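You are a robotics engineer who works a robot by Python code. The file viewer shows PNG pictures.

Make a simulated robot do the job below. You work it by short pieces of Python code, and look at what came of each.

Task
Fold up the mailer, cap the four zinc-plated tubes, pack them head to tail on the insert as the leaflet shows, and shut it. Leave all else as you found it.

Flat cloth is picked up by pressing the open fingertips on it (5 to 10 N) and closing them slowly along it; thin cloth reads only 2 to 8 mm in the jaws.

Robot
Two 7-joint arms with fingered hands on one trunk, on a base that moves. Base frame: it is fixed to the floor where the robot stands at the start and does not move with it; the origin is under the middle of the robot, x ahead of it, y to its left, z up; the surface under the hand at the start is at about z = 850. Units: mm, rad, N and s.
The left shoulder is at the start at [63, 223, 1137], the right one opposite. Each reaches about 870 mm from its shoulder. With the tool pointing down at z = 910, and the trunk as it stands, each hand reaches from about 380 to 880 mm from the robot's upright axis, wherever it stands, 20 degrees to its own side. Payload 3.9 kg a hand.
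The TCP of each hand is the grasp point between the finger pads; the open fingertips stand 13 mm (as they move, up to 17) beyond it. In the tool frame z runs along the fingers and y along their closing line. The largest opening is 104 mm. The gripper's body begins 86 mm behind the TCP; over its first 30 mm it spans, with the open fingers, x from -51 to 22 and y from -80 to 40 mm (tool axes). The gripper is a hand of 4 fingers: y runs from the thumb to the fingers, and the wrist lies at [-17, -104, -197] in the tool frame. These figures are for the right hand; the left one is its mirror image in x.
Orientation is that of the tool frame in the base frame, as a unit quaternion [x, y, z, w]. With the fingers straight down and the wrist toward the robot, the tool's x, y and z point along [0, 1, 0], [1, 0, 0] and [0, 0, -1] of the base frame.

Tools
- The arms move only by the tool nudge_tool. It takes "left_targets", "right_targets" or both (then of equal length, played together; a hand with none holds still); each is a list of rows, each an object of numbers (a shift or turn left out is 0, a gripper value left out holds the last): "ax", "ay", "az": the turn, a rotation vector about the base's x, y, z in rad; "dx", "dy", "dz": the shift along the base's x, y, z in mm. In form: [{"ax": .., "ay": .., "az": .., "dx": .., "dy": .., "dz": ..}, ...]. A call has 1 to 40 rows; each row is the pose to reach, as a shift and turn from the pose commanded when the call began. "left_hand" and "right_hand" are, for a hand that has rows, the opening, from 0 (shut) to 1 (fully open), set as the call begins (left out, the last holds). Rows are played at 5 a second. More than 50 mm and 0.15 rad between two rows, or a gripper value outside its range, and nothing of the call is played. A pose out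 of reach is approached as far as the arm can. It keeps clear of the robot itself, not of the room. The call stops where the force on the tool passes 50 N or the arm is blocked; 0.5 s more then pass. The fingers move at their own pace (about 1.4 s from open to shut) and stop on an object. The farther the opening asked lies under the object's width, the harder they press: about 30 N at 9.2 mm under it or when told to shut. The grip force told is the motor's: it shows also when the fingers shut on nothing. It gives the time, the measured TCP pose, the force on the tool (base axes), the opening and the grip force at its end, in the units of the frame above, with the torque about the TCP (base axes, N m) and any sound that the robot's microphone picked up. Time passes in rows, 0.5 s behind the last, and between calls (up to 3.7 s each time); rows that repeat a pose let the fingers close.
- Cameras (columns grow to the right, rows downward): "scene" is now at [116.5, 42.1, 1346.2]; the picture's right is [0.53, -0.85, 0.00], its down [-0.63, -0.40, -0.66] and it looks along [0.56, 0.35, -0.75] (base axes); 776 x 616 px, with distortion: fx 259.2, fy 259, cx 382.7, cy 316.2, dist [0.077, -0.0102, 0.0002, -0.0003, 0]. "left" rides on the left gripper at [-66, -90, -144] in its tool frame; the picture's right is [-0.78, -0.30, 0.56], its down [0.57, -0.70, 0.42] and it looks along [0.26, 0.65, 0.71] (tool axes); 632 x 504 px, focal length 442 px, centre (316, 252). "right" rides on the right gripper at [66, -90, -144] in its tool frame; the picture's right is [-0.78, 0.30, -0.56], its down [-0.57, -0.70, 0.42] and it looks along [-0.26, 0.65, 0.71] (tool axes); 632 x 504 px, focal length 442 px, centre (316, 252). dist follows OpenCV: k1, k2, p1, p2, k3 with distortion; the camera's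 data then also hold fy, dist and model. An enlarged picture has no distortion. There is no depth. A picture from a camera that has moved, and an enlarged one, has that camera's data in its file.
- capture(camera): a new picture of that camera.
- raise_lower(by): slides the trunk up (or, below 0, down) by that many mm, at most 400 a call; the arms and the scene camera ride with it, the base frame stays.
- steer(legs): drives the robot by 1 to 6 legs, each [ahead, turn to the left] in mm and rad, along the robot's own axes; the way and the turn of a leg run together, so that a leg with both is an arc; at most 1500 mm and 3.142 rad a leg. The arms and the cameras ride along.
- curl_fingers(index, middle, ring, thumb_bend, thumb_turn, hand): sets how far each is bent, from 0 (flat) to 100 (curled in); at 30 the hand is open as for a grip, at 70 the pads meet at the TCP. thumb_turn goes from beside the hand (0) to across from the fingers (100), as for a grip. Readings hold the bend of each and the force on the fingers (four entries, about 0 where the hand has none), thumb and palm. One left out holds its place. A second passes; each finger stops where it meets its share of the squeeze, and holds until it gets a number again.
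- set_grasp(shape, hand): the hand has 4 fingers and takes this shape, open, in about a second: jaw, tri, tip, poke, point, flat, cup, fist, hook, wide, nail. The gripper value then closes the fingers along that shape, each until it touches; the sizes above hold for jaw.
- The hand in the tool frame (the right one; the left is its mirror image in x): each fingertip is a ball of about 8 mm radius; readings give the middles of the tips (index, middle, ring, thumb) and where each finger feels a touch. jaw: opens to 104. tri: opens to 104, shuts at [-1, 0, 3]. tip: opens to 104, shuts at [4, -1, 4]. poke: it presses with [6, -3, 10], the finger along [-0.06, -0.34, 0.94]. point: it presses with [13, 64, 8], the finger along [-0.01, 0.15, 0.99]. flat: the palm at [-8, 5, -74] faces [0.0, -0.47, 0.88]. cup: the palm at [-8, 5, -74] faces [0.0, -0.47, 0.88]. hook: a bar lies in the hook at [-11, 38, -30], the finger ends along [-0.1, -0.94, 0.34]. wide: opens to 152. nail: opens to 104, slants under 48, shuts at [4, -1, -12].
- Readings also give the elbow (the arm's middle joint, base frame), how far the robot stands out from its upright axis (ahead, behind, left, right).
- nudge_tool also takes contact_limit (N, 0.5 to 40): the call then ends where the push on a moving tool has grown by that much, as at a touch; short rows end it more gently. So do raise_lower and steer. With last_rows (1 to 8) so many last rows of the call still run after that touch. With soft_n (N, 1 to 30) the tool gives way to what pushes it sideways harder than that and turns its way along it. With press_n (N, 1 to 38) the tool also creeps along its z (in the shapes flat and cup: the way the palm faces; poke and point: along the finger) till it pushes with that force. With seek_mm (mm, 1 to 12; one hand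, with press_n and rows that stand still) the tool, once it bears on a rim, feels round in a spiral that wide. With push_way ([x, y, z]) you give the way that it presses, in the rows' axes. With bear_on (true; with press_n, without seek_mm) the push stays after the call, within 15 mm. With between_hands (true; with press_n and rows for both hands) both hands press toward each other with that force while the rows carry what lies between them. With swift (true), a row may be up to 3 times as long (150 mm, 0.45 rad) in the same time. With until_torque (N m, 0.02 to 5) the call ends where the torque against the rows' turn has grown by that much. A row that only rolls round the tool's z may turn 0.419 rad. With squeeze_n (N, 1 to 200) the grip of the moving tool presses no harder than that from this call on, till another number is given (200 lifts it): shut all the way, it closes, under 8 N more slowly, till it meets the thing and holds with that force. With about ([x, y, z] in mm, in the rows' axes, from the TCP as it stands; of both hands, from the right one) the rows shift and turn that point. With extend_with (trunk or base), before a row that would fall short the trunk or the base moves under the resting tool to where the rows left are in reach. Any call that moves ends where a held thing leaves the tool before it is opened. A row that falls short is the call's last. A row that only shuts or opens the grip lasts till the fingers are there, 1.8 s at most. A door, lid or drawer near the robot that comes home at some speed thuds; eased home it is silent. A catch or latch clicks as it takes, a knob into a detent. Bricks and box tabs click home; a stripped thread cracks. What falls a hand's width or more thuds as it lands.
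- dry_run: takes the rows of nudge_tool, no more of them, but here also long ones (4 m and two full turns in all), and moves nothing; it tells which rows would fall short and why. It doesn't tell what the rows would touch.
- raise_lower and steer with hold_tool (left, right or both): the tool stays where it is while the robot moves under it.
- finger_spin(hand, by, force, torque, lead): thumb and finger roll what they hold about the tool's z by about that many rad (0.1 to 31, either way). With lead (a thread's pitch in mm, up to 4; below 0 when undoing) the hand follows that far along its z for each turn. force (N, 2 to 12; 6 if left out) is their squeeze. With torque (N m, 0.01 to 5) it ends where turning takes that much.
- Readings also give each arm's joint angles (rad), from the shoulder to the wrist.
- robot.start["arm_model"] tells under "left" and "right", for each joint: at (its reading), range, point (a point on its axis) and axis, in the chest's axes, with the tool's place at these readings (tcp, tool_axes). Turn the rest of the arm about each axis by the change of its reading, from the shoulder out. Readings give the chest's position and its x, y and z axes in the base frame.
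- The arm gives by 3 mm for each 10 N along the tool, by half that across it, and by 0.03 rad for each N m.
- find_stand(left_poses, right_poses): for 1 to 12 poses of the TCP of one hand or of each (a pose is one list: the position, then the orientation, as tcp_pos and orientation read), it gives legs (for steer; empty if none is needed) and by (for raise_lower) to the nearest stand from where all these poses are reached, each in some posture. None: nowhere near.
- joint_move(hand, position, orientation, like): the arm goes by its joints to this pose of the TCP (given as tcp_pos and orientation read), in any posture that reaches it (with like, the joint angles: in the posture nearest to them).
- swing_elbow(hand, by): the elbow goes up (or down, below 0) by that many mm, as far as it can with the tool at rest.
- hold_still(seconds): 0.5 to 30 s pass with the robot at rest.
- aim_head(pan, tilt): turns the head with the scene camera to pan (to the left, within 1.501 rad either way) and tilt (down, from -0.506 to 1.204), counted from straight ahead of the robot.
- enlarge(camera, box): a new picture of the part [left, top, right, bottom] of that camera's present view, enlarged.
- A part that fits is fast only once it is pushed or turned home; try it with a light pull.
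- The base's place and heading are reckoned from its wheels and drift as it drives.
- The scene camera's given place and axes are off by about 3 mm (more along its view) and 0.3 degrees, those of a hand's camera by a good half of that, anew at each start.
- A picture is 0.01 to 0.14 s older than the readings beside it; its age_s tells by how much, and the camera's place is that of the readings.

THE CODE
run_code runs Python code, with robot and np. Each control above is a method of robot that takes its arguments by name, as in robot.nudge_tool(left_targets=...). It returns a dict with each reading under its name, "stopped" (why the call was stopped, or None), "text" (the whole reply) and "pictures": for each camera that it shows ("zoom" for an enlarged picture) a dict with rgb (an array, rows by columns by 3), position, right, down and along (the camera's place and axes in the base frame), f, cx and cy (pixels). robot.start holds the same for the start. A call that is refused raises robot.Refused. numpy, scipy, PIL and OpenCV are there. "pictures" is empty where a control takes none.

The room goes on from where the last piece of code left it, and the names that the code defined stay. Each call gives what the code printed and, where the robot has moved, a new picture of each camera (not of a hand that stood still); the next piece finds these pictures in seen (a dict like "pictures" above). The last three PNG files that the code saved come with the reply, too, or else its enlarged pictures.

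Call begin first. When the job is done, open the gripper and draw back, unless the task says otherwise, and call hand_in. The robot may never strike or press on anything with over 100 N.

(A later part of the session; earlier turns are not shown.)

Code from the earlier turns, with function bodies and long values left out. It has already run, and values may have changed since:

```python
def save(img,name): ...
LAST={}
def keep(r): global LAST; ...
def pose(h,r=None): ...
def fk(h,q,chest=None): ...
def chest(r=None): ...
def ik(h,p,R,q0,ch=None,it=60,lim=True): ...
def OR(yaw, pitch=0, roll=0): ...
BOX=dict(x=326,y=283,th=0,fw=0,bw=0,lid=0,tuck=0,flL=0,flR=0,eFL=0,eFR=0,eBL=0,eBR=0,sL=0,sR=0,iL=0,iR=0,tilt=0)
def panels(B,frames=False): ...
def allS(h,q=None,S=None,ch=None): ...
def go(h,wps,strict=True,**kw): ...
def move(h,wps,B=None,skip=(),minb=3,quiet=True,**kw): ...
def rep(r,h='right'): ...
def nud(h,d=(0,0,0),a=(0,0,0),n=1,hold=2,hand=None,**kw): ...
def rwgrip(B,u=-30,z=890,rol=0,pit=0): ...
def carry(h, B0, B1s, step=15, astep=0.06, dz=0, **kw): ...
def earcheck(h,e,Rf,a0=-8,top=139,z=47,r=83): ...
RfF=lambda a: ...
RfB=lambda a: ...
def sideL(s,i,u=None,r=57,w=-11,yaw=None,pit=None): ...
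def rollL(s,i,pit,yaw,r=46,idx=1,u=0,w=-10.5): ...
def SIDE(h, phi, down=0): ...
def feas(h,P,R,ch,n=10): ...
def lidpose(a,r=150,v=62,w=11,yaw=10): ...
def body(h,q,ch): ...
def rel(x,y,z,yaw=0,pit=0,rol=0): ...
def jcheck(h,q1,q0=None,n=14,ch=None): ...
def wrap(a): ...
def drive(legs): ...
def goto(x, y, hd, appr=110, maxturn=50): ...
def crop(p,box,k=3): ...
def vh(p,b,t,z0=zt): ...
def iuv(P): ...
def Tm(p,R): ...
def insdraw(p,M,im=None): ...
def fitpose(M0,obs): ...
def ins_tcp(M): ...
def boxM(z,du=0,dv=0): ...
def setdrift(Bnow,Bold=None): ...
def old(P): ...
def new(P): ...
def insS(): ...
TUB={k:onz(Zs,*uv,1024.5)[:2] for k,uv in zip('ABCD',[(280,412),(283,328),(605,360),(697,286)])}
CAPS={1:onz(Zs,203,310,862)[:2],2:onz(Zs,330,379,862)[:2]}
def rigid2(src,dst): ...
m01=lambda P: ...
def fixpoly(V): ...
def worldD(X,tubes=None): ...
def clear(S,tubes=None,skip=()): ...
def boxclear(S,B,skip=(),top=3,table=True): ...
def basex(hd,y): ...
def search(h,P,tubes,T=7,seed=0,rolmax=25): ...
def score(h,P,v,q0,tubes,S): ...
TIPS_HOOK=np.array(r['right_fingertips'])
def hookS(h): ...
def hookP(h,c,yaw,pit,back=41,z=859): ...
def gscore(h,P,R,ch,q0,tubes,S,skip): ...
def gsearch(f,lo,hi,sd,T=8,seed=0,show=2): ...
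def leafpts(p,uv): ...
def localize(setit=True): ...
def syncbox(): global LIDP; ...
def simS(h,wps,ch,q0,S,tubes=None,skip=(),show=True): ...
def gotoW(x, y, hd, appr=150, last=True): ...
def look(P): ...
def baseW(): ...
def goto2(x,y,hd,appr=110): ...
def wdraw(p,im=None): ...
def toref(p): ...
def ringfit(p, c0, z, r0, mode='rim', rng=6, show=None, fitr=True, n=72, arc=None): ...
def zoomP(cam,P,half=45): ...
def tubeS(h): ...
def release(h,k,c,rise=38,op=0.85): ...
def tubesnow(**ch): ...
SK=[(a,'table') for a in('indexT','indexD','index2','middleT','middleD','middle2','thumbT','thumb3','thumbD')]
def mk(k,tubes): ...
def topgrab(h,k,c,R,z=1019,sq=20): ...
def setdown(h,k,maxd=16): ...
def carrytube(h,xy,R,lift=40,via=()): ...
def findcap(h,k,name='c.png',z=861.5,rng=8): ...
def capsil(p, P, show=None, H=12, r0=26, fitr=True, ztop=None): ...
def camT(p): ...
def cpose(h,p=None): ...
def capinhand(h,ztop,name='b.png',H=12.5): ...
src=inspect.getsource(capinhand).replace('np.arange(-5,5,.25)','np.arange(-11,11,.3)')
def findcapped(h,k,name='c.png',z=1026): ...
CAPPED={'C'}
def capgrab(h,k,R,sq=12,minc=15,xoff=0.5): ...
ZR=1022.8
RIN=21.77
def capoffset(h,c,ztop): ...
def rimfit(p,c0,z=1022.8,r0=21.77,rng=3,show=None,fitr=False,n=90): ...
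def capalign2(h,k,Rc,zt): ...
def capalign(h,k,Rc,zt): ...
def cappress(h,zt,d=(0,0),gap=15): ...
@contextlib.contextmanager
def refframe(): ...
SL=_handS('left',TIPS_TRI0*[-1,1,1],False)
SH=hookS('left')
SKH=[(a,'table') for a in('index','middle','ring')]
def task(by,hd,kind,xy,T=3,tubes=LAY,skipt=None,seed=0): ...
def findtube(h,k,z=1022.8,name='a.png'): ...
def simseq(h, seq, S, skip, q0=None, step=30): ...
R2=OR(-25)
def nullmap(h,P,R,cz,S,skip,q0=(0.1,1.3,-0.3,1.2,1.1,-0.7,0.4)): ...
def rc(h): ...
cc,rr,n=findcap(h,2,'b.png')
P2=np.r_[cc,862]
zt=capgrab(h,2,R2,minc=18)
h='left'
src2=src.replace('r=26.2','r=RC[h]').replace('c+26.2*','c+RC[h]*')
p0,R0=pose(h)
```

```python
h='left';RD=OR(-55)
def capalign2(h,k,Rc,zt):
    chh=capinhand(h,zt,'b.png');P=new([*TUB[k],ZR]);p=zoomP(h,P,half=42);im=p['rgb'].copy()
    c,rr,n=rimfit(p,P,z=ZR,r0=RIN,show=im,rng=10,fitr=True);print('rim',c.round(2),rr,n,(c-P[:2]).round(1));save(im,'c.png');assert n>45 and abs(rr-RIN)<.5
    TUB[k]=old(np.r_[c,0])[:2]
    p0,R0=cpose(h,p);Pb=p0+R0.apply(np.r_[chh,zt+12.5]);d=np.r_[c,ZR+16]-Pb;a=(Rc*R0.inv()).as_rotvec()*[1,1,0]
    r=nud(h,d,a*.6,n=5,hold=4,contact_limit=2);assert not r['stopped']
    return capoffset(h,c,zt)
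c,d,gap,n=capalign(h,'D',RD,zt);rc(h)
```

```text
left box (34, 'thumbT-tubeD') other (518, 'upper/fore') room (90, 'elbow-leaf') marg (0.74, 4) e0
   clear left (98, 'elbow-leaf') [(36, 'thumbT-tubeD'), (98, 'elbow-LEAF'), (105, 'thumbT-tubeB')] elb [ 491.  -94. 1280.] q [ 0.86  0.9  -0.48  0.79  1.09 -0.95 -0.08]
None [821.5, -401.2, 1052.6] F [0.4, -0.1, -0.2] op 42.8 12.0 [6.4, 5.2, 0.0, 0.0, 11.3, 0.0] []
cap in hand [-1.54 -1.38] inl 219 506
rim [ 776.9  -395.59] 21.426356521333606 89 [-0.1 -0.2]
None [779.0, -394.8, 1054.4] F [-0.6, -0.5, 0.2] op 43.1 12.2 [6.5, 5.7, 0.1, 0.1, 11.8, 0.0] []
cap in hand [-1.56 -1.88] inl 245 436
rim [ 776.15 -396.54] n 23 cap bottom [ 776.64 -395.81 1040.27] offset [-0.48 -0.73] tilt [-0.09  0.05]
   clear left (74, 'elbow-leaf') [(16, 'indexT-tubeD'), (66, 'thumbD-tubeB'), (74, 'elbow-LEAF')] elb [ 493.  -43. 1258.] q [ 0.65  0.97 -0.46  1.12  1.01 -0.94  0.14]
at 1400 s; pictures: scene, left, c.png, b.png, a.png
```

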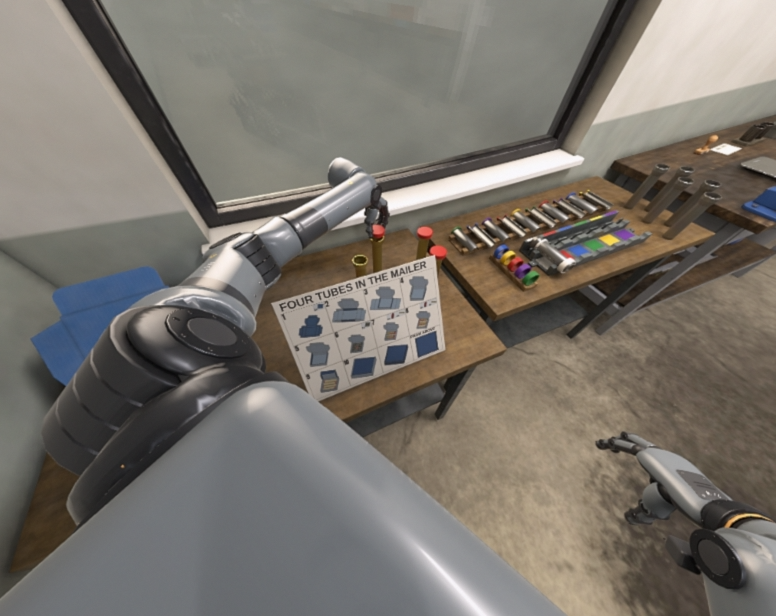

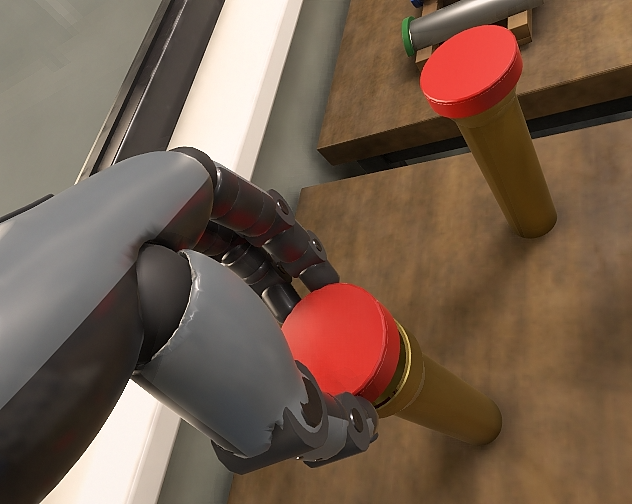

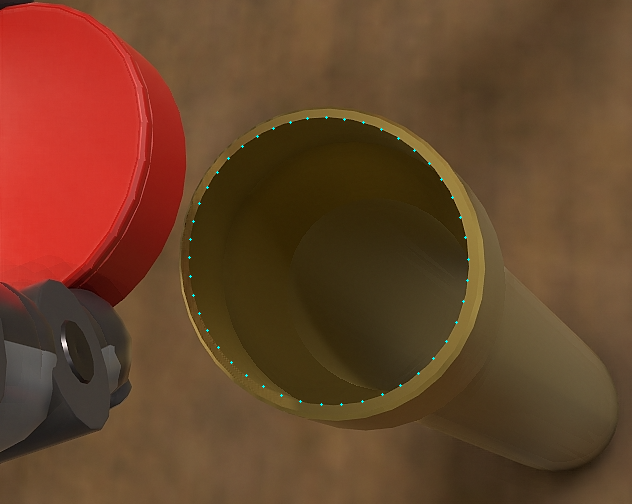

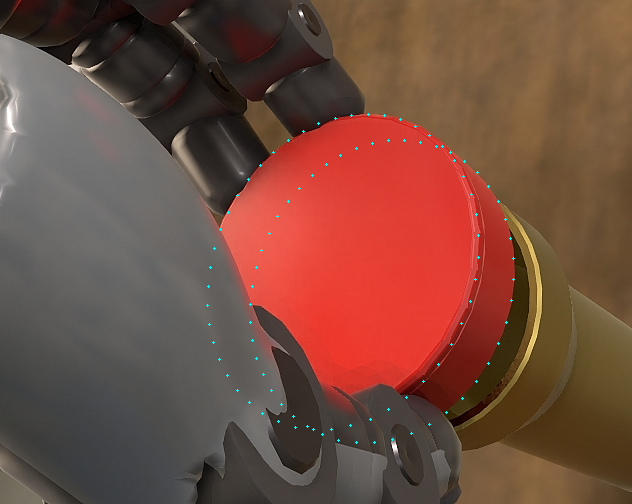

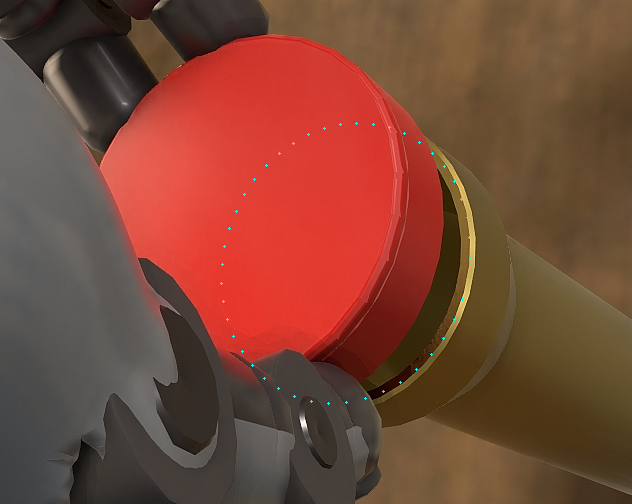

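```python
h='left'
def cappress(h,zt,d=(0,0),gap=15):
    r=nud(h,(d[0],d[1],-(gap-4)),n=4,hold=1,contact_limit=2)
    if not r['stopped']:r=nud(h,(0,0,-16),n=16,hold=1,contact_limit=2)
    snap='heard' in r
    for i in range(16):
        z=(cpose(h)[0][2]+LAST[h+'_tcp_pos'][2])/2-zt
        r=nud(h,(0,0,-1.2),n=2,hold=3);F=r[h+'_mean force'];print('   ',F,'captop %.1f'%z,r[h+'_torque']);snap=snap or 'heard' in r
        if snap and F[2]>6.5:break
        if not snap and F[2]>(5.5 if z>1029 else 11):print('STUCK');break
        if abs(F[0])>3 or abs(F[1])>3:print('SIDE');break
    return snap,F
snap,F=cappress(h,zt,(0.35,-0.15),gap)
z=zoomP('scene',np.r_[c,1025],half=70);save(z['rgb'],'a.png');print(snap)
```

```text
None [780.5, -396.5, 1040.7] F [0.2, -0.6, -0.2] op 43.1 12.2 [6.5, 5.9, 0.0, 0.1, 11.8, 0.1] []
stopped in row 16 (left hand): the force on the tool changed by as much as was asked; the commanded pose now lies on the row's line, as far along as the tool got [780.2, -395.6, 1026.8] F [-0.6, -0.6, -0.2] op 42.5 12.2 [6.7, 5.6, 0.0, 0.1, 11.7, 0.1] []
None [780.0, -395.6, 1026.6] F [0.0, -1.0, 1.6] op 42.5 12.2 [6.7, 5.5, 0.0, 0.1, 11.9, 0.0] []
    [-0.57, 0.26, 1.51] captop 1025.5 [-0.04, -0.03, -0.03]
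None [779.9, -397.2, 1027.2] F [0.1, 0.1, 2.8] op 42.5 11.7 [6.6, 6.0, 0.0, 0.0, 12.0, 0.1] [('heard', 'snap')]
   EXTRA [('heard', 'snap')]
    [-0.08, 0.21, 3.36] captop 1025.3 [-0.11, -0.06, -0.01]
None [780.1, -397.3, 1027.0] F [0.0, 0.2, 4.1] op 42.8 12.0 [6.5, 5.6, 0.0, 0.0, 11.7, 0.1] []
    [0.28, -0.05, 4.8] captop 1025.4 [-0.07, -0.04, 0.01]
None [780.1, -397.1, 1026.8] F [-0.1, 0.0, 5.3] op 42.9 12.0 [6.7, 5.7, 0.0, 0.0, 11.9, 0.0] []
    [-0.57, -0.35, 5.67] captop 1025.2 [-0.11, -0.01, 0.08]
None [779.6, -396.8, 1025.6] F [0.3, 0.1, 7.1] op 43.0 12.2 [6.8, 5.7, 0.0, 0.0, 12.2, 0.0] []
    [-0.21, 0.23, 6.85] captop 1024.1 [-0.09, -0.02, 0.0]
True
at 1410 s; pictures: scene, left, a.png
```

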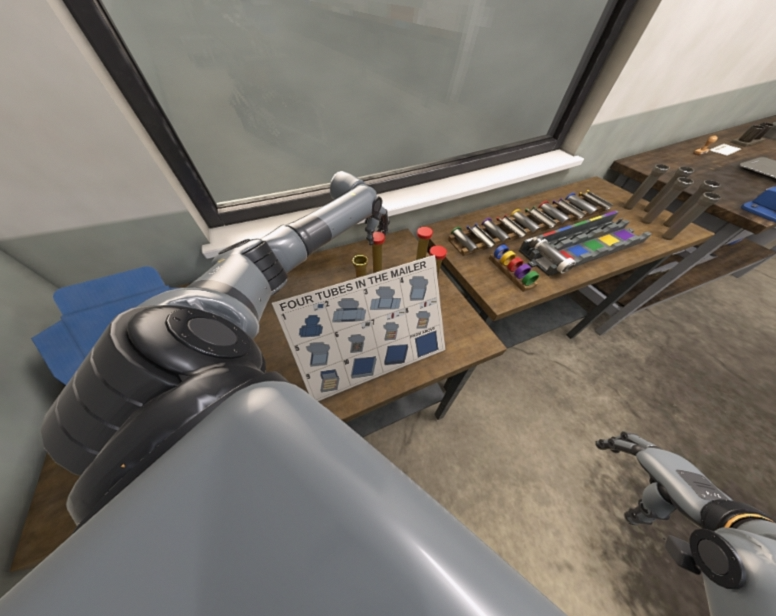

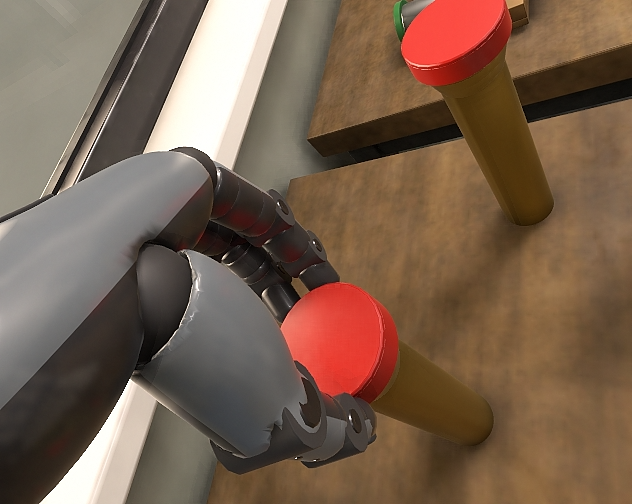

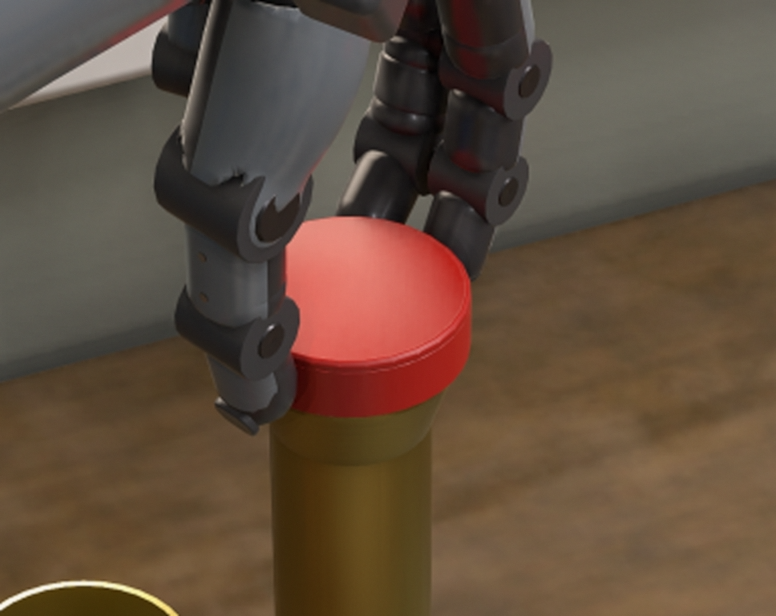

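```python
h='left'
def captest(h,k):
    r=nud(h,(0,0,12),n=6,hold=4);F=r[h+'_mean force'];print('pull',F);assert F[2]<-2
    r=go(h,[(pose(h)[0]-[0,0,14],None)],step=1.5,hold=1,quiet=True,contact_limit=2.5);rep(r,h);assert r['stopped']
    r=keep(robot.hold_still(seconds=0.6));print(r[h+'_mean force'])
    if r[h+'_mean force'][2]<-1.6:r=nud(h,(0,0,-1.2),hold=3);print(r[h+'_mean force'])
    r=nud(h,hand=0.85,hold=7)
    r=go(h,[(pose(h)[0]+[0,0,38],None)],step=10,hold=3,quiet=True,contact_limit=3);rep(r,h);rc(h)
    findcapped(h,k,z=1024.5);CAPPED.add(k)
captest(h,'D')
c1=new([*CAPS[1],0])[:2];print(c1)
for yaw in (-10,5,20):
  for pit in (18,25,32):
    P,R=hookP(h,c1,yaw,pit);ch=(np.r_[chest()[0][:2],1200],chest()[1]);q,e,_=ik(h,P,R,(0,1.2,-0.1,1.2,0.3,-0.8,1.3),ch)
    print(yaw,pit,P.round(),q.round(2),'e%.0f'%e,boxclear(allS(h,q,SH,ch),BOX,[(a,'TABLE') for a,b in SKH],4),fk(h,q,ch)[2][3].round())
```

```text
None [779.8, -395.9, 1031.0] F [0.2, -0.2, -3.2] op 42.7 12.1 [6.8, 4.9, 0.0, 0.0, 11.3, 0.0] []
pull [0.1, 0.04, -3.12]
stopped in row 7 (left hand): the force on the tool changed by as much as was asked; the commanded pose now lies on the row's line, as far along as the tool got [781.0, -395.8, 1026.8] F [-0.3, 0.2, 0.0] op 42.8 12.1 [6.9, 4.9, 0.0, 0.1, 11.5, 0.0] []
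[0.27, 0.2, 0.82]
None [781.0, -396.0, 1026.4] F [-0.5, 0.2, -0.3] op 88.1 0.1 [0.0, 0.1, 0.1, 0.0, 0.1, 0.1] []
None [780.7, -396.6, 1064.6] F [0.3, -0.4, -0.5] op 88.1 0.0 [0.1, 0.0, 0.0, 0.0, 0.0, 0.0] []
   clear left (77, 'elbow-leaf') [(35, 'thumbT-tubeD'), (55, 'thumbT-tubeB'), (77, 'elbow-LEAF')] elb [ 493.  -44. 1258.] q [ 0.66  0.98 -0.45  1.13  1.01 -0.96  0.14]
capped D [ 777.5 -392.5] r 25.94 inl 89 moved [0.6 3.1]
[920.04249917 -16.41609759]
-10 18 [918. -16. 849.] [-0.19  1.23 -0.11  1.13  0.45 -0.39  1.12] e0 [(16, 'ringD-BACK'), (17, 'ring1-SILL'), (22, 'fore-flR'), (28, 'thumb-TABLE')] [ 447.  146. 1098.]
-10 25 [919. -17. 844.] [-0.2   1.09 -0.    1.09  0.04 -0.31  1.33] e0 [(12, 'fore-flR'), (16, 'thumb-TABLE'), (18, 'ringD-BACK'), (25, 'ring1-SILL')] [ 430.  145. 1065.]
-10 32 [922. -17. 839.] [-0.16  0.9   0.19  0.99 -0.42 -0.2   1.49] e0 [(1, 'fore-TABLE'), (17, 'fore-sR'), (17, 'fore-tR'), (18, 'fore-flR')] [ 410.  127. 1023.]
5 18 [918. -17. 849.] [-0.11  1.15 -0.09  1.15  0.24 -0.67  1.35] e0 [(19, 'middle1-SILL'), (20, 'middleD-BACK'), (28, 'thumb-TABLE'), (44, 'fore-flR')] [ 447.  129. 1077.]
5 25 [919. -17. 844.] [-0.13  1.08 -0.06  1.12 -0.06 -0.62  1.54] e0 [(16, 'thumb-TABLE'), (22, 'middleD-BACK'), (26, 'middle1-SILL'), (37, 'fore-flR')] [ 436.  130. 1059.]
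5 32 [922. -16. 839.] [-0.13  0.98 -0.02  1.05 -0.4  -0.57  1.74] e0 [(2, 'fore-TABLE'), (24, 'indexT-BACK'), (32, 'middle1-SILL'), (34, 'fore-flR')] [ 425.  124. 1038.]
20 18 [918. -17. 849.] [ 0.03  1.09 -0.13  1.08  0.15 -0.93  1.49] e0 [(20, 'index1-SILL'), (22, 'indexD-BACK'), (28, 'thumb-TABLE'), (63, 'fore-LEAF')] [ 455.   98. 1063.]
20 25 [920. -17. 844.] [ 0.01  1.04 -0.14  1.07 -0.07 -0.9   1.64] e0 [(16, 'thumb-TABLE'), (23, 'indexT-BACK'), (28, 'middle1-SILL'), (63, 'fore-flR')] [ 447.   99. 1050.]
20 32 [922. -16. 839.] [ 0.01  0.99 -0.14  1.01 -0.3  -0.88  1.79] e0 [(2, 'fore-TABLE'), (23, 'indexT-BACK'), (33, 'middle1-SILL'), (58, 'elbow-sR')] [ 440.   94. 1037.]
at 1420 s; pictures: scene, left, c.png
```

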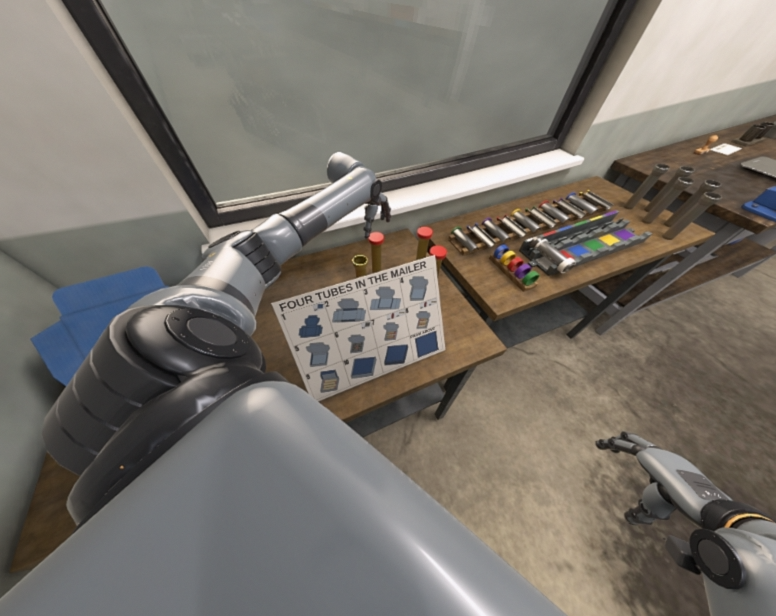

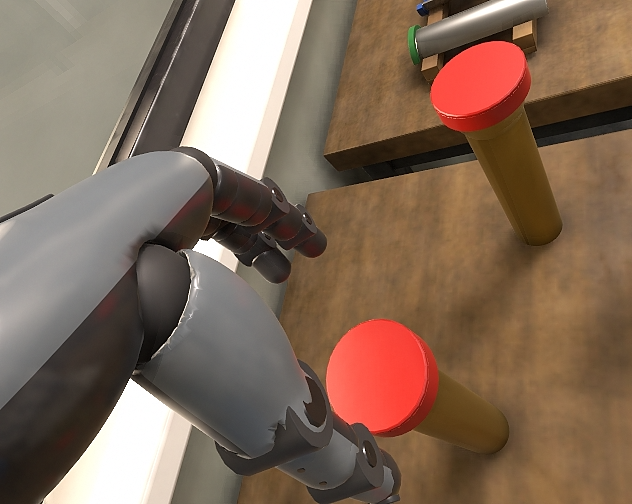

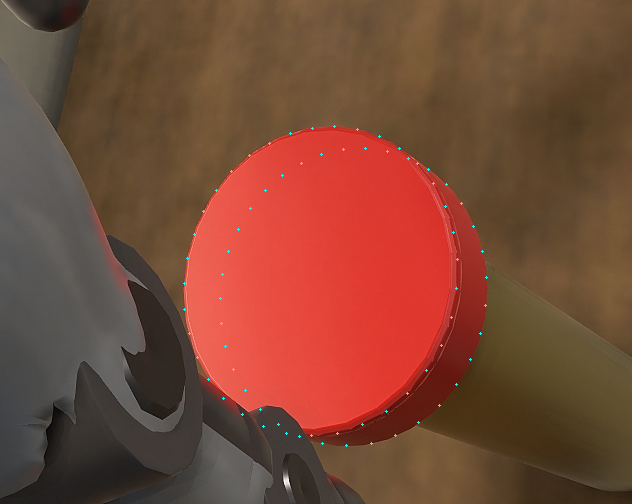

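```python
h='left'
yw,pt=14,22;Ph,Rh=hookP(h,c1,yw,pt);dv=np.array([np.cos(np.radians(yw)),np.sin(np.radians(yw)),0])
Pa=Ph-dv*110+[0,0,100]
for cz in (1260,1220,1180):
    dz=chest()[0][2]-cz
    seq=[(pose(h)[0]+[0,0,30],pose(h)[1],None),(np.array([800,-200,1100.]),OR(-20,8),None),(Pa+[0,0,dz],Rh,None),(Pa,Rh,cz)]
    a=simseq(h,seq,SH,SKH+[('thumb','tubeD'),('index','tubeD'),('middle','tubeD')]);print(cz,*a)
    ch_save=chest
    for nm,s in(('approach',[(Ph-dv*90+[0,0,18],Rh,cz),(Ph+[0,0,18],Rh,None),(Ph,Rh,None)]),('drag',[(Ph-dv*90+[0,0,18],Rh,cz),(Ph,Rh,None),(Ph-dv*105,Rh,None)])):
        print('     ',nm,*simseq(h,s,SH,SKH+[('thumb','table')],q0=a[3]))
```

```text
1260 (25, 'fore-LEAF') (0.76, 1) 0 [-0.39  1.03  0.11  1.7  -0.02 -1.15  1.56] [ 400.  178. 1121.]
      approach (10, 'middle1-SILL') (0.76, 1) 0 [ 0.06  0.96 -0.16  0.89 -0.12 -0.68  1.61] [ 442.   82. 1092.]
      drag (21, 'fore-LEAF') (0.76, 1) 0 [-0.27  0.92 -0.07  1.42 -0.21 -0.98  1.71] [ 395.  150. 1085.]
1220 (26, 'fore-LEAF') (0.73, 1) 0 [-0.43  1.09  0.19  1.77  0.06 -1.21  1.52] [ 405.  186. 1098.]
      approach (10, 'middle1-SILL') (0.72, 1) 0 [-0.02  1.03 -0.12  1.05 -0.01 -0.77  1.55] [ 444.  104. 1069.]
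      drag (22, 'fore-LEAF') (0.72, 1) 0 [-0.32  0.99 -0.02  1.54 -0.12 -1.04  1.67] [ 400.  164. 1064.]
1180 (27, 'fore-LEAF') (0.68, 4) 0 [-0.46  1.14  0.28  1.83  0.14 -1.26  1.47] [ 410.  190. 1074.]
      approach (10, 'middle1-SILL') (0.68, 4) 0 [-0.07  1.1  -0.06  1.17  0.08 -0.85  1.49] [ 447.  120. 1046.]
      drag (23, 'fore-LEAF') (0.68, 4) 0 [-0.37  1.05  0.05  1.64 -0.03 -1.11  1.63] [ 405.  175. 1043.]
at 1420 s; pictures: none, as the robot has not moved
```

```python
h='left';cz=1250;dz=chest()[0][2]-cz
move(h,[(pose(h)[0]+[0,0,30],None),(np.array([800,-200,1100.]),OR(-20,8))],step=25);rc(h)
move(h,[(Pa+[0,0,dz],Rh)],step=25);rc(h)
r=keep(robot.curl_fingers(index=42,middle=42,ring=42,thumb_bend=30,thumb_turn=0,hand=h));r=keep(robot.hold_still(seconds=1));print(r['left_fingertips'],r['left_bend'])
r=keep(robot.raise_lower(by=-dz,contact_limit=5));rc(h)
cc,rr,n=findcap(h,1,'b.png')
```

```text
left box (47, 'thumbT-tubeD') other (539, 'upper/fore') room (82, 'elbow-leaf') marg (0.82, 4) e0
   clear left (100, 'fore-leaf') [(100, 'fore-LEAF'), (120, 'thumbT-tubeB'), (131, 'middleD-BACK')] elb [ 460.  129. 1273.] q [-0.1   1.24  0.01  1.7   0.62 -0.99  0.96]
left box (29, 'fore-LEAF') other (581, 'upper/upper') room (29, 'fore-leaf') marg (0.76, 1) e0
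   clear left (26, 'fore-leaf') [(26, 'fore-LEAF'), (124, 'indexT-BACK'), (130, 'indexT-SILL')] elb [ 398.  176. 1223.] q [-0.39  1.02  0.15  1.72 -0.02 -1.17  1.53]
[[-11.2, 43.8, 4.7], [10.6, 45.6, 3.7], [29.7, 4.4, -28.4], [-50.6, -61.1, -8.8]] [42.0, 42.0, 79.0, 34.0, 64.0]
   clear left (24, 'fore-leaf') [(24, 'fore-LEAF'), (93, 'indexT-SILL'), (110, 'fore-sR')] elb [ 400.  176. 1112.] q [-0.39  1.02  0.14  1.72 -0.02 -1.17  1.54]
cap 1 [924. -19.] r 26.43 inl 76 moved [ 4.  -2.6]
at 1435 s; pictures: scene, right, left, b.png
```

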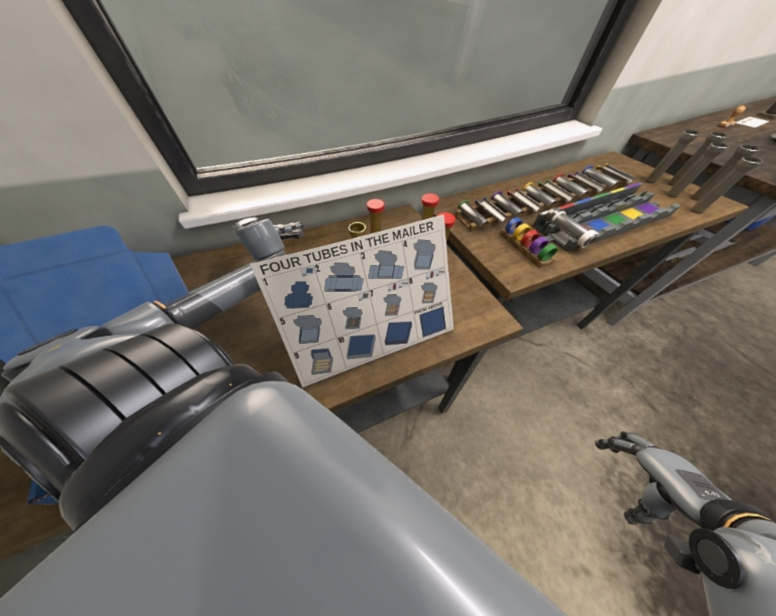

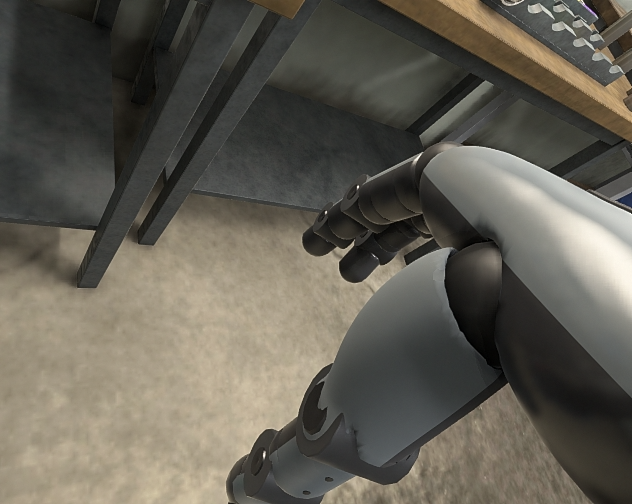

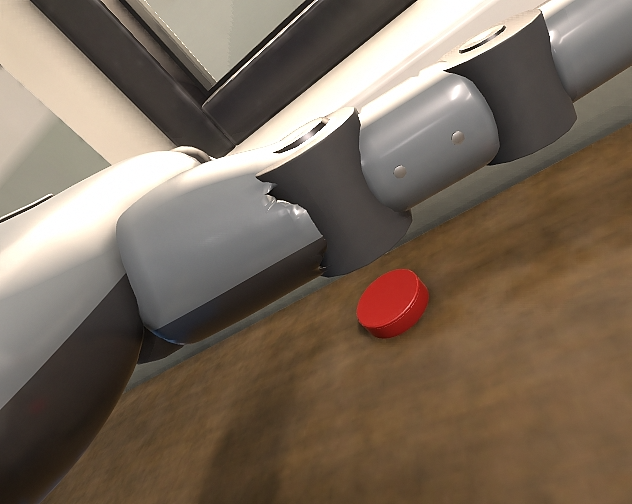

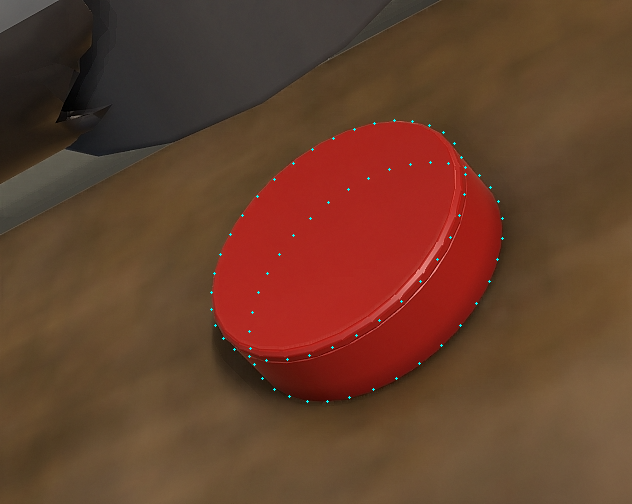

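```python
h='left'
r=keep(robot.hold_still(seconds=1));print(r['left_fingertips'],r['left_bend'])
assert np.abs(np.array(r['left_fingertips'])-TIPS_HOOK*[-1,1,1]).max()<6
c1=np.array([922.3,-18.3]);Ph,Rh=hookP(h,c1,yw,pt,back=41)
def rch(h):
    b=boxclear(allS(h,S=SH),BOX,[(a,'TABLE') for a,_ in SKH],4);print('   ',b,np.round(LAST[h+'_elbow']),(pose(h)[1].apply(np.array(LAST[h+'_fingertips']))+pose(h)[0]).round(0).tolist());return b[0][0]
for P in (Ph-dv*85+[0,0,55],Ph-dv*70+[0,0,20],Ph-dv*30+[0,0,19]):
    r=go(h,[(P,Rh)],step=12,quiet=True,contact_limit=3);rep(r,h);assert not r['stopped'];assert rch(h)>12
r=go(h,[(Ph+[0,0,18],Rh)],step=6,hold=2,quiet=True,contact_limit=2);rep(r,h);rch(h)
z=zoomP('scene',np.r_[c1,900],half=110);save(z['rgb'],'a.png')
```

```text
[[-11.2, 43.8, 4.7], [10.6, 45.6, 3.7], [32.6, 44.2, 0.3], [-107.3, -28.3, -79.8]] [42.0, 42.0, 42.0, 36.0, 0.0]
Traceback (most recent call last):
  File "code277", line 3, in <module>
    assert np.abs(np.array(r['left_fingertips'])-TIPS_HOOK*[-1,1,1]).max()<6
           ^^^^^^^^^^^^^^^^^^^^^^^^^^^^^^^^^^^^^^^^^^^^^^^^^^^^^^^^^^^^^^^^^
AssertionError
at 1436 s; pictures: scene
```

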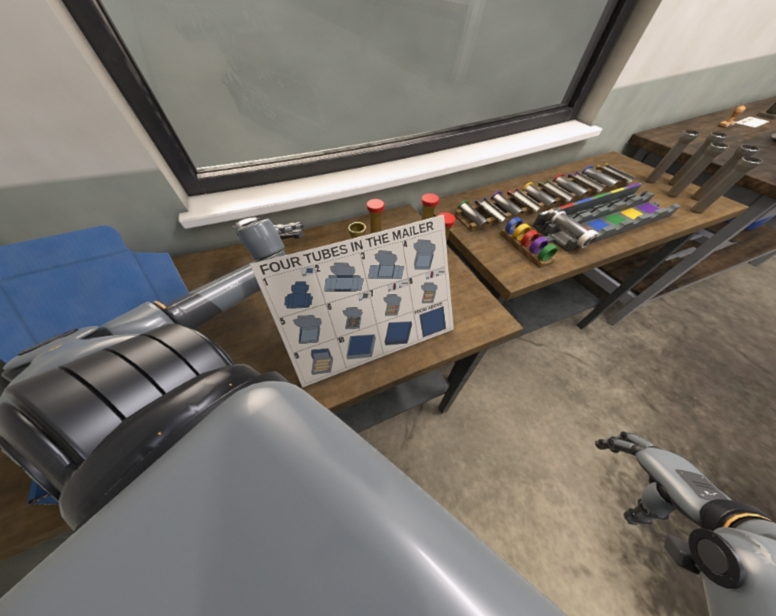

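```python
h='left'
TIPS_HOOK=np.array(LAST['left_fingertips'])*[-1,1,1];SH=hookS(h)
c1=np.array([922.3,-18.3]);Ph,Rh=hookP(h,c1,yw,pt,back=41)
def rch(h):
    b=boxclear(allS(h,S=SH),BOX,[(a,'TABLE') for a,_ in SKH],4);print('   ',b,np.round(LAST[h+'_elbow']),(pose(h)[1].apply(np.array(LAST[h+'_fingertips']))+pose(h)[0]).round(0).tolist());return b[0][0]
for P in (Ph-dv*85+[0,0,55],Ph-dv*70+[0,0,20],Ph-dv*30+[0,0,19]):
    r=go(h,[(P,Rh)],step=12,quiet=True,contact_limit=3);rep(r,h);assert not r['stopped'];assert rch(h)>12
r=go(h,[(Ph+[0,0,18],Rh)],step=6,hold=2,quiet=True,contact_limit=2);rep(r,h);rch(h)
```

```text
None [837.5, -39.4, 899.5] F [-0.6, -0.1, 0.0] op 133.2 0.0 [0.0, 0.0, 0.0, 0.1, 0.1, 0.0] []
    [(38, 'fore-LEAF'), (68, 'middleD-SILL'), (91, 'fore-sR'), (91, 'fore-tR')] [ 407.  157. 1093.] [[881.0, -40.0, 912.0], [877.0, -18.0, 913.0], [869.0, 2.0, 916.0], [809.0, -157.0, 962.0]]
None [852.5, -36.5, 867.7] F [1.7, -0.9, 0.7] op 133.2 0.1 [0.0, 0.0, 0.0, 0.0, 0.0, 0.0] []
    [(46, 'fore-LEAF'), (61, 'middleP-SILL'), (69, 'fore-TABLE'), (81, 'fore-sR')] [ 408.  144. 1082.] [[896.0, -37.0, 879.0], [892.0, -16.0, 881.0], [885.0, 5.0, 884.0], [824.0, -154.0, 932.0]]
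None [891.3, -23.9, 865.1] F [0.5, -0.1, -0.1] op 133.2 0.3 [0.1, 0.0, 0.1, 0.0, 0.0, 0.0] []
    [(27, 'middleP-SILL'), (51, 'indexT-BACK'), (64, 'fore-TABLE'), (65, 'fore-LEAF')] [ 430.  119. 1084.] [[935.0, -25.0, 877.0], [931.0, -3.0, 879.0], [924.0, 17.0, 881.0], [862.0, -142.0, 928.0]]
None [920.8, -18.2, 862.3] F [0.0, 0.3, -1.0] op 133.2 0.0 [0.1, 0.0, 0.1, 0.0, 0.0, 0.0] []
    [(9, 'middle1-SILL'), (22, 'indexT-BACK'), (59, 'fore-LEAF'), (61, 'fore-TABLE')] [ 442.   92. 1085.] [[965.0, -19.0, 875.0], [960.0, 3.0, 876.0], [952.0, 24.0, 879.0], [892.0, -136.0, 926.0]]
at 1446 s; pictures: scene, left
```

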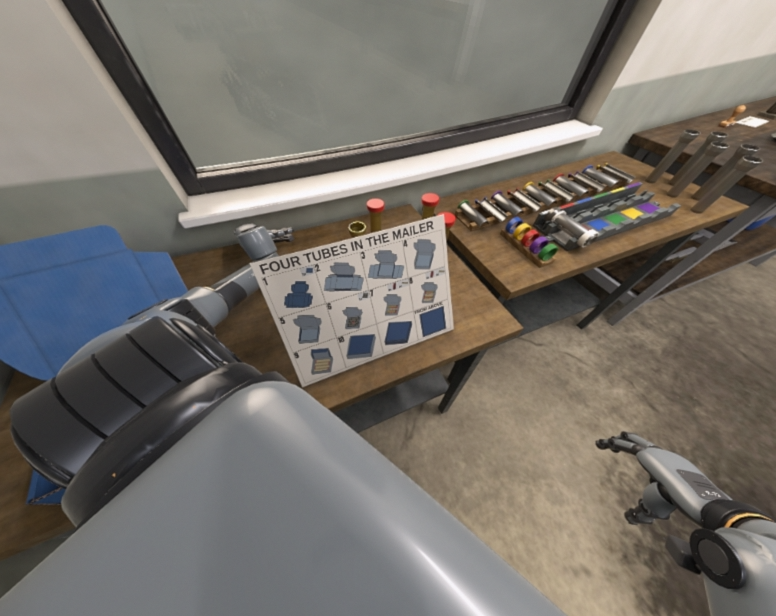

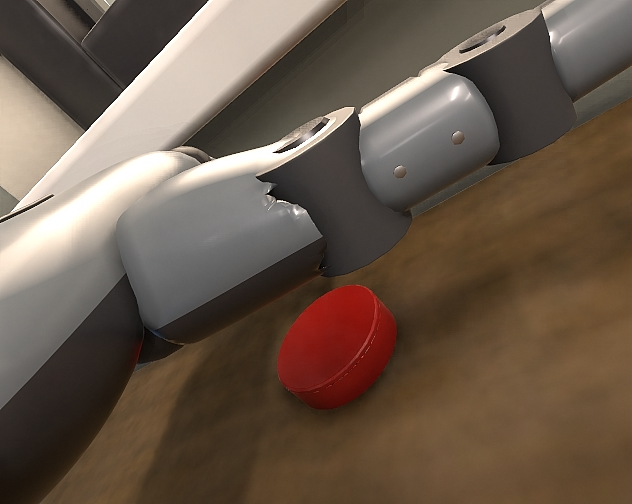

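```python
h='left'
r=go(h,[(Ph+[0,0,1.5],Rh)],step=3,hold=2,quiet=True,contact_limit=2);rep(r,h);rch(h)
r=go(h,[(Ph+[0,0,1.5]-dv*55,Rh)],step=5,hold=2,quiet=True,contact_limit=3);rep(r,h);rch(h);print(r.get('left_touch'))
CAPS[1]=old(np.r_[c1-dv[:2]*46,0])[:2];cc,rr,n=findcap(h,1,'b.png')
```

```text
None [919.5, -19.3, 848.5] F [-0.2, 0.5, -0.2] op 133.2 0.1 [0.0, 0.1, 0.0, 0.0, 0.0, 0.0] []
    [(21, 'middle1-SILL'), (23, 'indexT-BACK'), (49, 'fore-TABLE'), (53, 'fore-LEAF')] [ 439.   87. 1080.] [[963.0, -20.0, 861.0], [959.0, 2.0, 862.0], [951.0, 22.0, 865.0], [891.0, -137.0, 912.0]]
None [867.3, -31.4, 848.4] F [-0.1, -0.5, 0.0] op 133.2 0.0 [0.1, 0.0, 0.0, 0.1, 0.0, 0.1] []
    [(48, 'fore-TABLE'), (52, 'fore-LEAF'), (57, 'middleP-SILL'), (75, 'indexT-BACK')] [ 419.  129. 1079.] [[911.0, -32.0, 860.0], [907.0, -11.0, 862.0], [899.0, 10.0, 864.0], [838.0, -149.0, 912.0]]
None
cap 1 [876.6 -27.8] r 25.64 inl 58 moved [-1.1  1.6]
at 1450 s; pictures: scene, left, b.png
```

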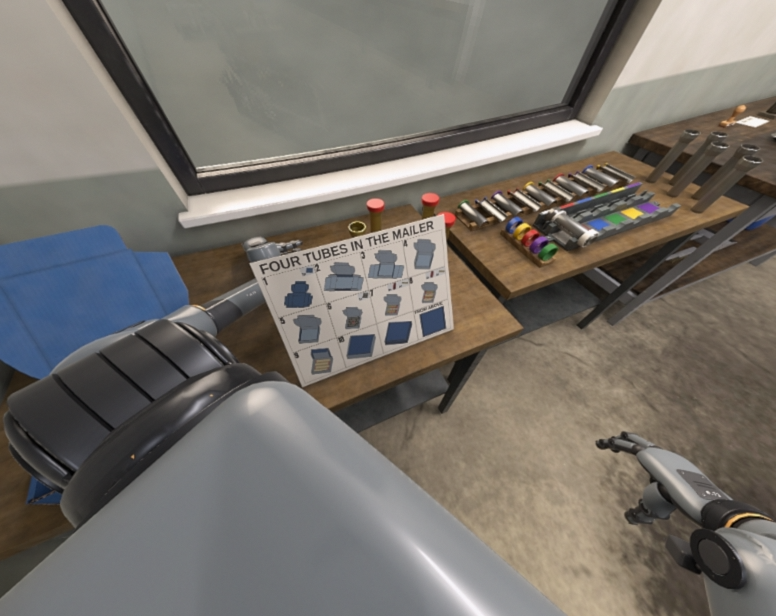

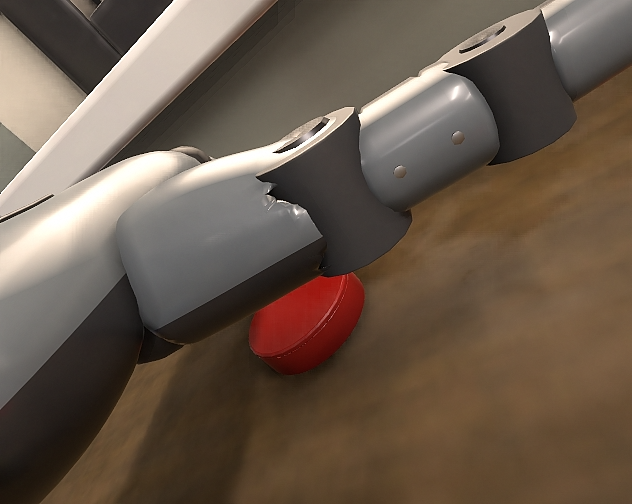

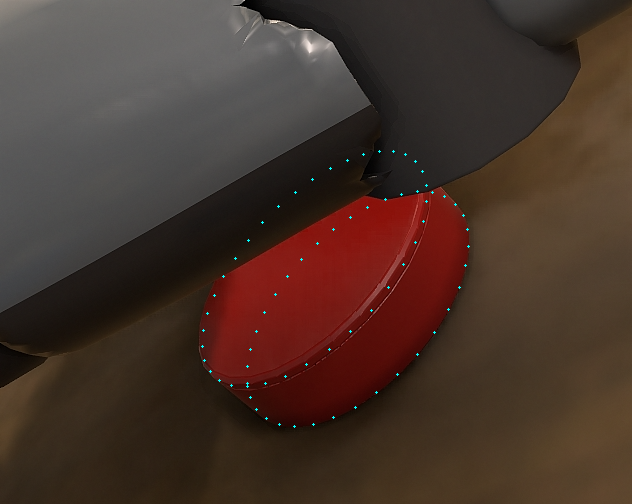

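```python
h='left'
r=go(h,[(Ph+[0,0,1.5]-dv*85,Rh)],step=5,hold=1,quiet=True,contact_limit=3);rep(r,h);rch(h)
r=go(h,[(Ph+[0,0,3]-dv*78,Rh),(Ph+[0,0,90]-dv*78,Rh)],step=10,hold=2,quiet=True,contact_limit=3);rep(r,h);rch(h)
CAPS[1]=old(np.r_[c1-dv[:2]*77,0])[:2];cc,rr,n=findcap(h,1,'b.png');CAPS[1]=old(np.r_[cc,0])[:2]
keep(robot.set_grasp(shape='tri',hand=h));r=nud(h,hand=0.72,squeeze_n=200,hold=6);print(r['left_fingertips'],r['left_bend'])
P1=np.r_[cc,862]
for yaw in (-40,-25,-10,5):print(yaw,*simseq(h,[(P1+[0,0,100],OR(yaw),None),(P1,OR(yaw),None)],SL,SK))
```

```text
None [837.2, -38.9, 847.4] F [-0.5, -0.6, -0.5] op 133.2 0.0 [0.0, 0.0, 0.0, 0.1, 0.1, 0.0] []
    [(35, 'fore-LEAF'), (47, 'fore-TABLE'), (68, 'fore-sR'), (68, 'fore-tR')] [ 401.  142. 1072.] [[881.0, -40.0, 859.0], [877.0, -18.0, 861.0], [869.0, 3.0, 864.0], [808.0, -157.0, 911.0]]
None [844.2, -38.7, 934.3] F [0.2, -0.2, 0.8] op 133.2 0.0 [0.1, 0.0, 0.0, 0.0, 0.1, 0.1] []
    [(45, 'fore-LEAF'), (60, 'indexT-SILL'), (98, 'indexT-BACK'), (104, 'fore-flR')] [ 415.  163. 1107.] [[888.0, -39.0, 946.0], [884.0, -18.0, 948.0], [876.0, 3.0, 951.0], [816.0, -157.0, 997.0]]
cap 1 [848.3 -35.1] r 26.00 inl 96 moved [0.7 1.9]
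None [845.7, -36.9, 934.4] F [-0.3, 0.1, -0.7] op 75.3 0.1 [0.0, 0.0, 0.1, 0.0, 0.0, 0.1] []
[[-11.3, 45.1, 3.7], [11.5, 44.7, 4.6], [30.0, -7.3, -53.5], [0.1, -46.2, 3.5]] [42.0, 41.0, 95.0, 41.0, 99.0]
-40 (35, 'ringP-TABLE') (0.56, 1) 0 [-0.16  1.33 -0.09  1.16  1.58 -0.62 -0.21] [ 460.  142. 1175.]
-25 (35, 'ringP-TABLE') (0.66, 1) 0 [-0.23  1.29 -0.06  1.27  1.15 -0.61  0.38] [ 450.  153. 1165.]
-10 (35, 'ringP-TABLE') (0.76, 1) 0 [-0.22  1.18  0.01  1.31  0.8  -0.76  0.78] [ 441.  150. 1138.]
5 (35, 'ringP-TABLE') (0.84, 1) 0 [-0.15  1.1   0.03  1.31  0.58 -0.94  1.06] [ 438.  136. 1117.]
at 1460 s; pictures: scene, left, b.png
```

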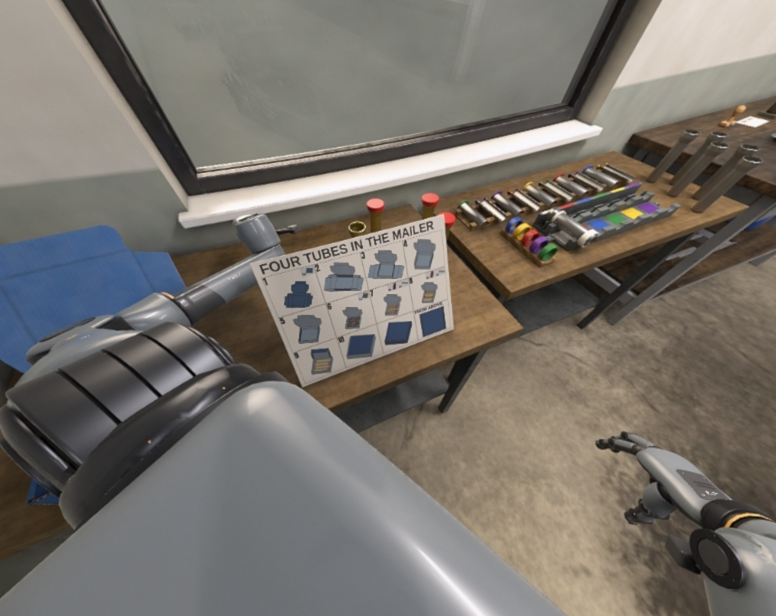

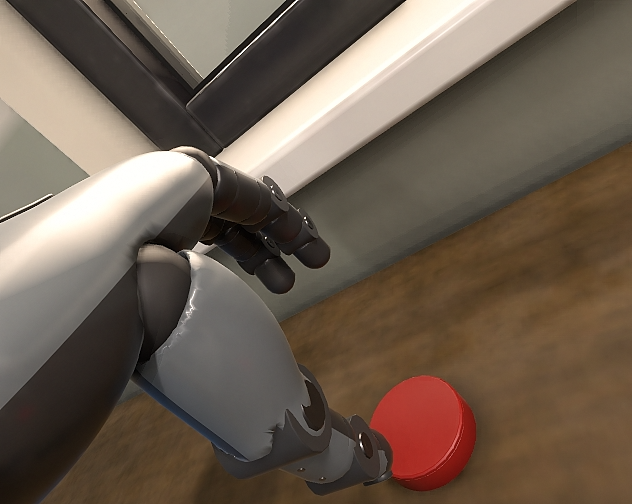

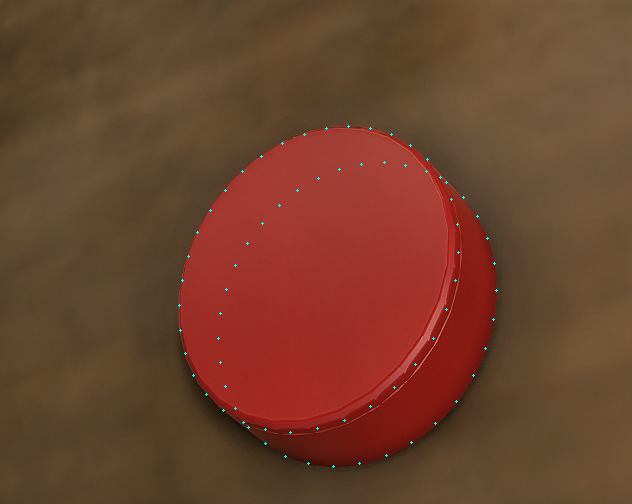

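```python
h='left';R1=OR(-15)
move(h,[(P1+[0,0,95],R1)],step=15);rc(h)
zt=capgrab(h,1,R1,minc=18)
p0,R0=pose(h)
r=go(h,[(p0+[-20,0,30],None),(p0+[-20,-20,85],None)],step=15,quiet=True);rc(h)
r=keep(robot.raise_lower(by=130));rc(h);print(chest()[0])
RB=OR(-65)
c,d,gap,n=capalign(h,'B',RB,zt);rc(h)
```

```text
left box (44, 'middle2-SILL') other (589, 'upper/upper') room (49, 'fore-leaf') marg (0.73, 1) e0
   clear left (90, 'fore-leaf') [(45, 'middle2-SILL'), (81, 'middleP-BACK'), (90, 'fore-LEAF')] elb [ 442.  172. 1189.] q [-0.39  1.34  0.24  1.46  1.02 -0.86  0.65]
   clear left (82, 'fore-leaf') [(42, 'middleP-SILL'), (80, 'middleP-BACK'), (82, 'fore-LEAF')] elb [ 442.  170. 1174.] q [-0.33  1.29  0.14  1.41  0.96 -0.81  0.66]
   clear left (77, 'palm-sill') [(43, 'middleP-SILL'), (79, 'middleP-BACK'), (81, 'fore-LEAF')] elb [ 443.  159. 1158.] q [-0.28  1.24  0.09  1.37  0.92 -0.76  0.65]
cap 1 [846.5 -34.9] r 25.83 inl 81 moved [-1.7  0.2]
None [847.6, -34.7, 868.7] F [0.5, 0.0, 1.1] op 75.3 0.1 [0.0, 0.1, 0.0, 0.1, 0.0, 0.0] []
   clear left (77, 'palm-table') [(55, 'middleP-SILL'), (81, 'fore-flR'), (81, 'middleP-BACK')] elb [ 439.  153. 1144.] q [-0.25  1.2   0.04  1.32  0.87 -0.73  0.65]
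stopped in row 7 (left hand): the force on the tool changed by as much as was asked; the commanded pose now lies on the row's line, as far along as the tool got [846.8, -34.9, 862.5] F [0.5, -0.1, 0.8] op 75.4 0.1 [0.0, 0.9, 0.0, 0.1, 0.1, 0.0] []
   clear left (70, 'palm-table') [(57, 'middle1-SILL'), (78, 'fore-flR'), (81, 'middleP-BACK')] elb [ 441.  153. 1143.] q [-0.24  1.19  0.03  1.31  0.88 -0.71  0.64]
None [848.0, -35.6, 862.8] F [0.5, -0.2, 0.2] op 75.4 0.0 [0.0, 0.1, 0.1, 0.0, 0.1, 0.1] []
None [848.1, -35.6, 863.1] F [-0.1, -0.1, -0.4] op 41.9 11.7 [6.2, 6.1, 0.1, 0.1, 11.8, 0.0] []
[[-6.8, 22.6, 4.6], [9.3, 21.1, 4.1], None, [0.3, -28.5, 3.2]]
ztop 0.756826569279383
None [846.8, -33.8, 887.3] F [0.8, -0.8, 0.3] op 41.8 12.0 [6.2, 6.0, 0.0, 0.0, 11.9, 0.0] []
   clear left (78, 'palm-sill') [(56, 'middleP-SILL'), (81, 'fore-LEAF'), (88, 'wrist-flR')] elb [ 441.  160. 1156.] q [-0.28  1.23  0.08  1.36  0.91 -0.75  0.65]
cap in hand [-0.65 -3.11] inl 252 427
   clear left (81, 'fore-leaf') [(76, 'middleP-SILL'), (81, 'fore-LEAF'), (109, 'middleP-BACK')] elb [ 438.  182. 1194.] q [-0.46  1.34  0.31  1.58  0.97 -0.92  0.73]
   clear left (137, 'palm-back') [(111, 'middleP-BACK'), (148, 'middleT-SILL'), (163, 'fore-LEAF')] elb [ 438.  180. 1322.] q [-0.45  1.34  0.3   1.58  0.97 -0.92  0.73]
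[  -6.8  -60.4 1378.3]
left box (35, 'thumbT-tubeB') other (585, 'upper/fore') room (105, 'palm-tubeB') marg (0.73, 1) e0
   clear left (104, 'palm-tubeB') [(34, 'thumbT-tubeB'), (46, 'middleT-tubeD'), (106, 'fore-LEAF')] elb [ 486.   63. 1281.] q [ 0.27  1.2  -0.28  1.54  1.19 -0.91  0.05]
None [731.5, -317.4, 1053.7] F [0.0, -0.1, -0.1] op 41.8 11.8 [6.2, 6.0, 0.1, 0.0, 11.8, 0.1] []
cap in hand [-0.71 -3.06] inl 264 440
rim [ 691.5  -305.61] 21.402139776817954 78 [ 1.4 -1.4]
None [693.1, -308.1, 1053.8] F [0.4, -0.3, 0.6] op 41.8 11.3 [6.2, 6.0, 0.0, 0.0, 11.8, 0.1] []
cap in hand [-0.66 -3.13] inl 252 426
rim [ 689.45 -304.67] n 24 cap bottom [ 690.19 -305.52 1040.26] offset [-0.74  0.85] tilt [ 0.19 -0.11]
   clear left (81, 'cam-leaf') [(16, 'middleT-tubeB'), (56, 'middleD-tubeD'), (83, 'cam-LEAF')] elb [ 479.   89. 1280.] q [ 0.13  1.24 -0.26  1.7   1.12 -0.85  0.17]
at 1486 s; pictures: scene, right, left, c.png, b.png, a.png
```

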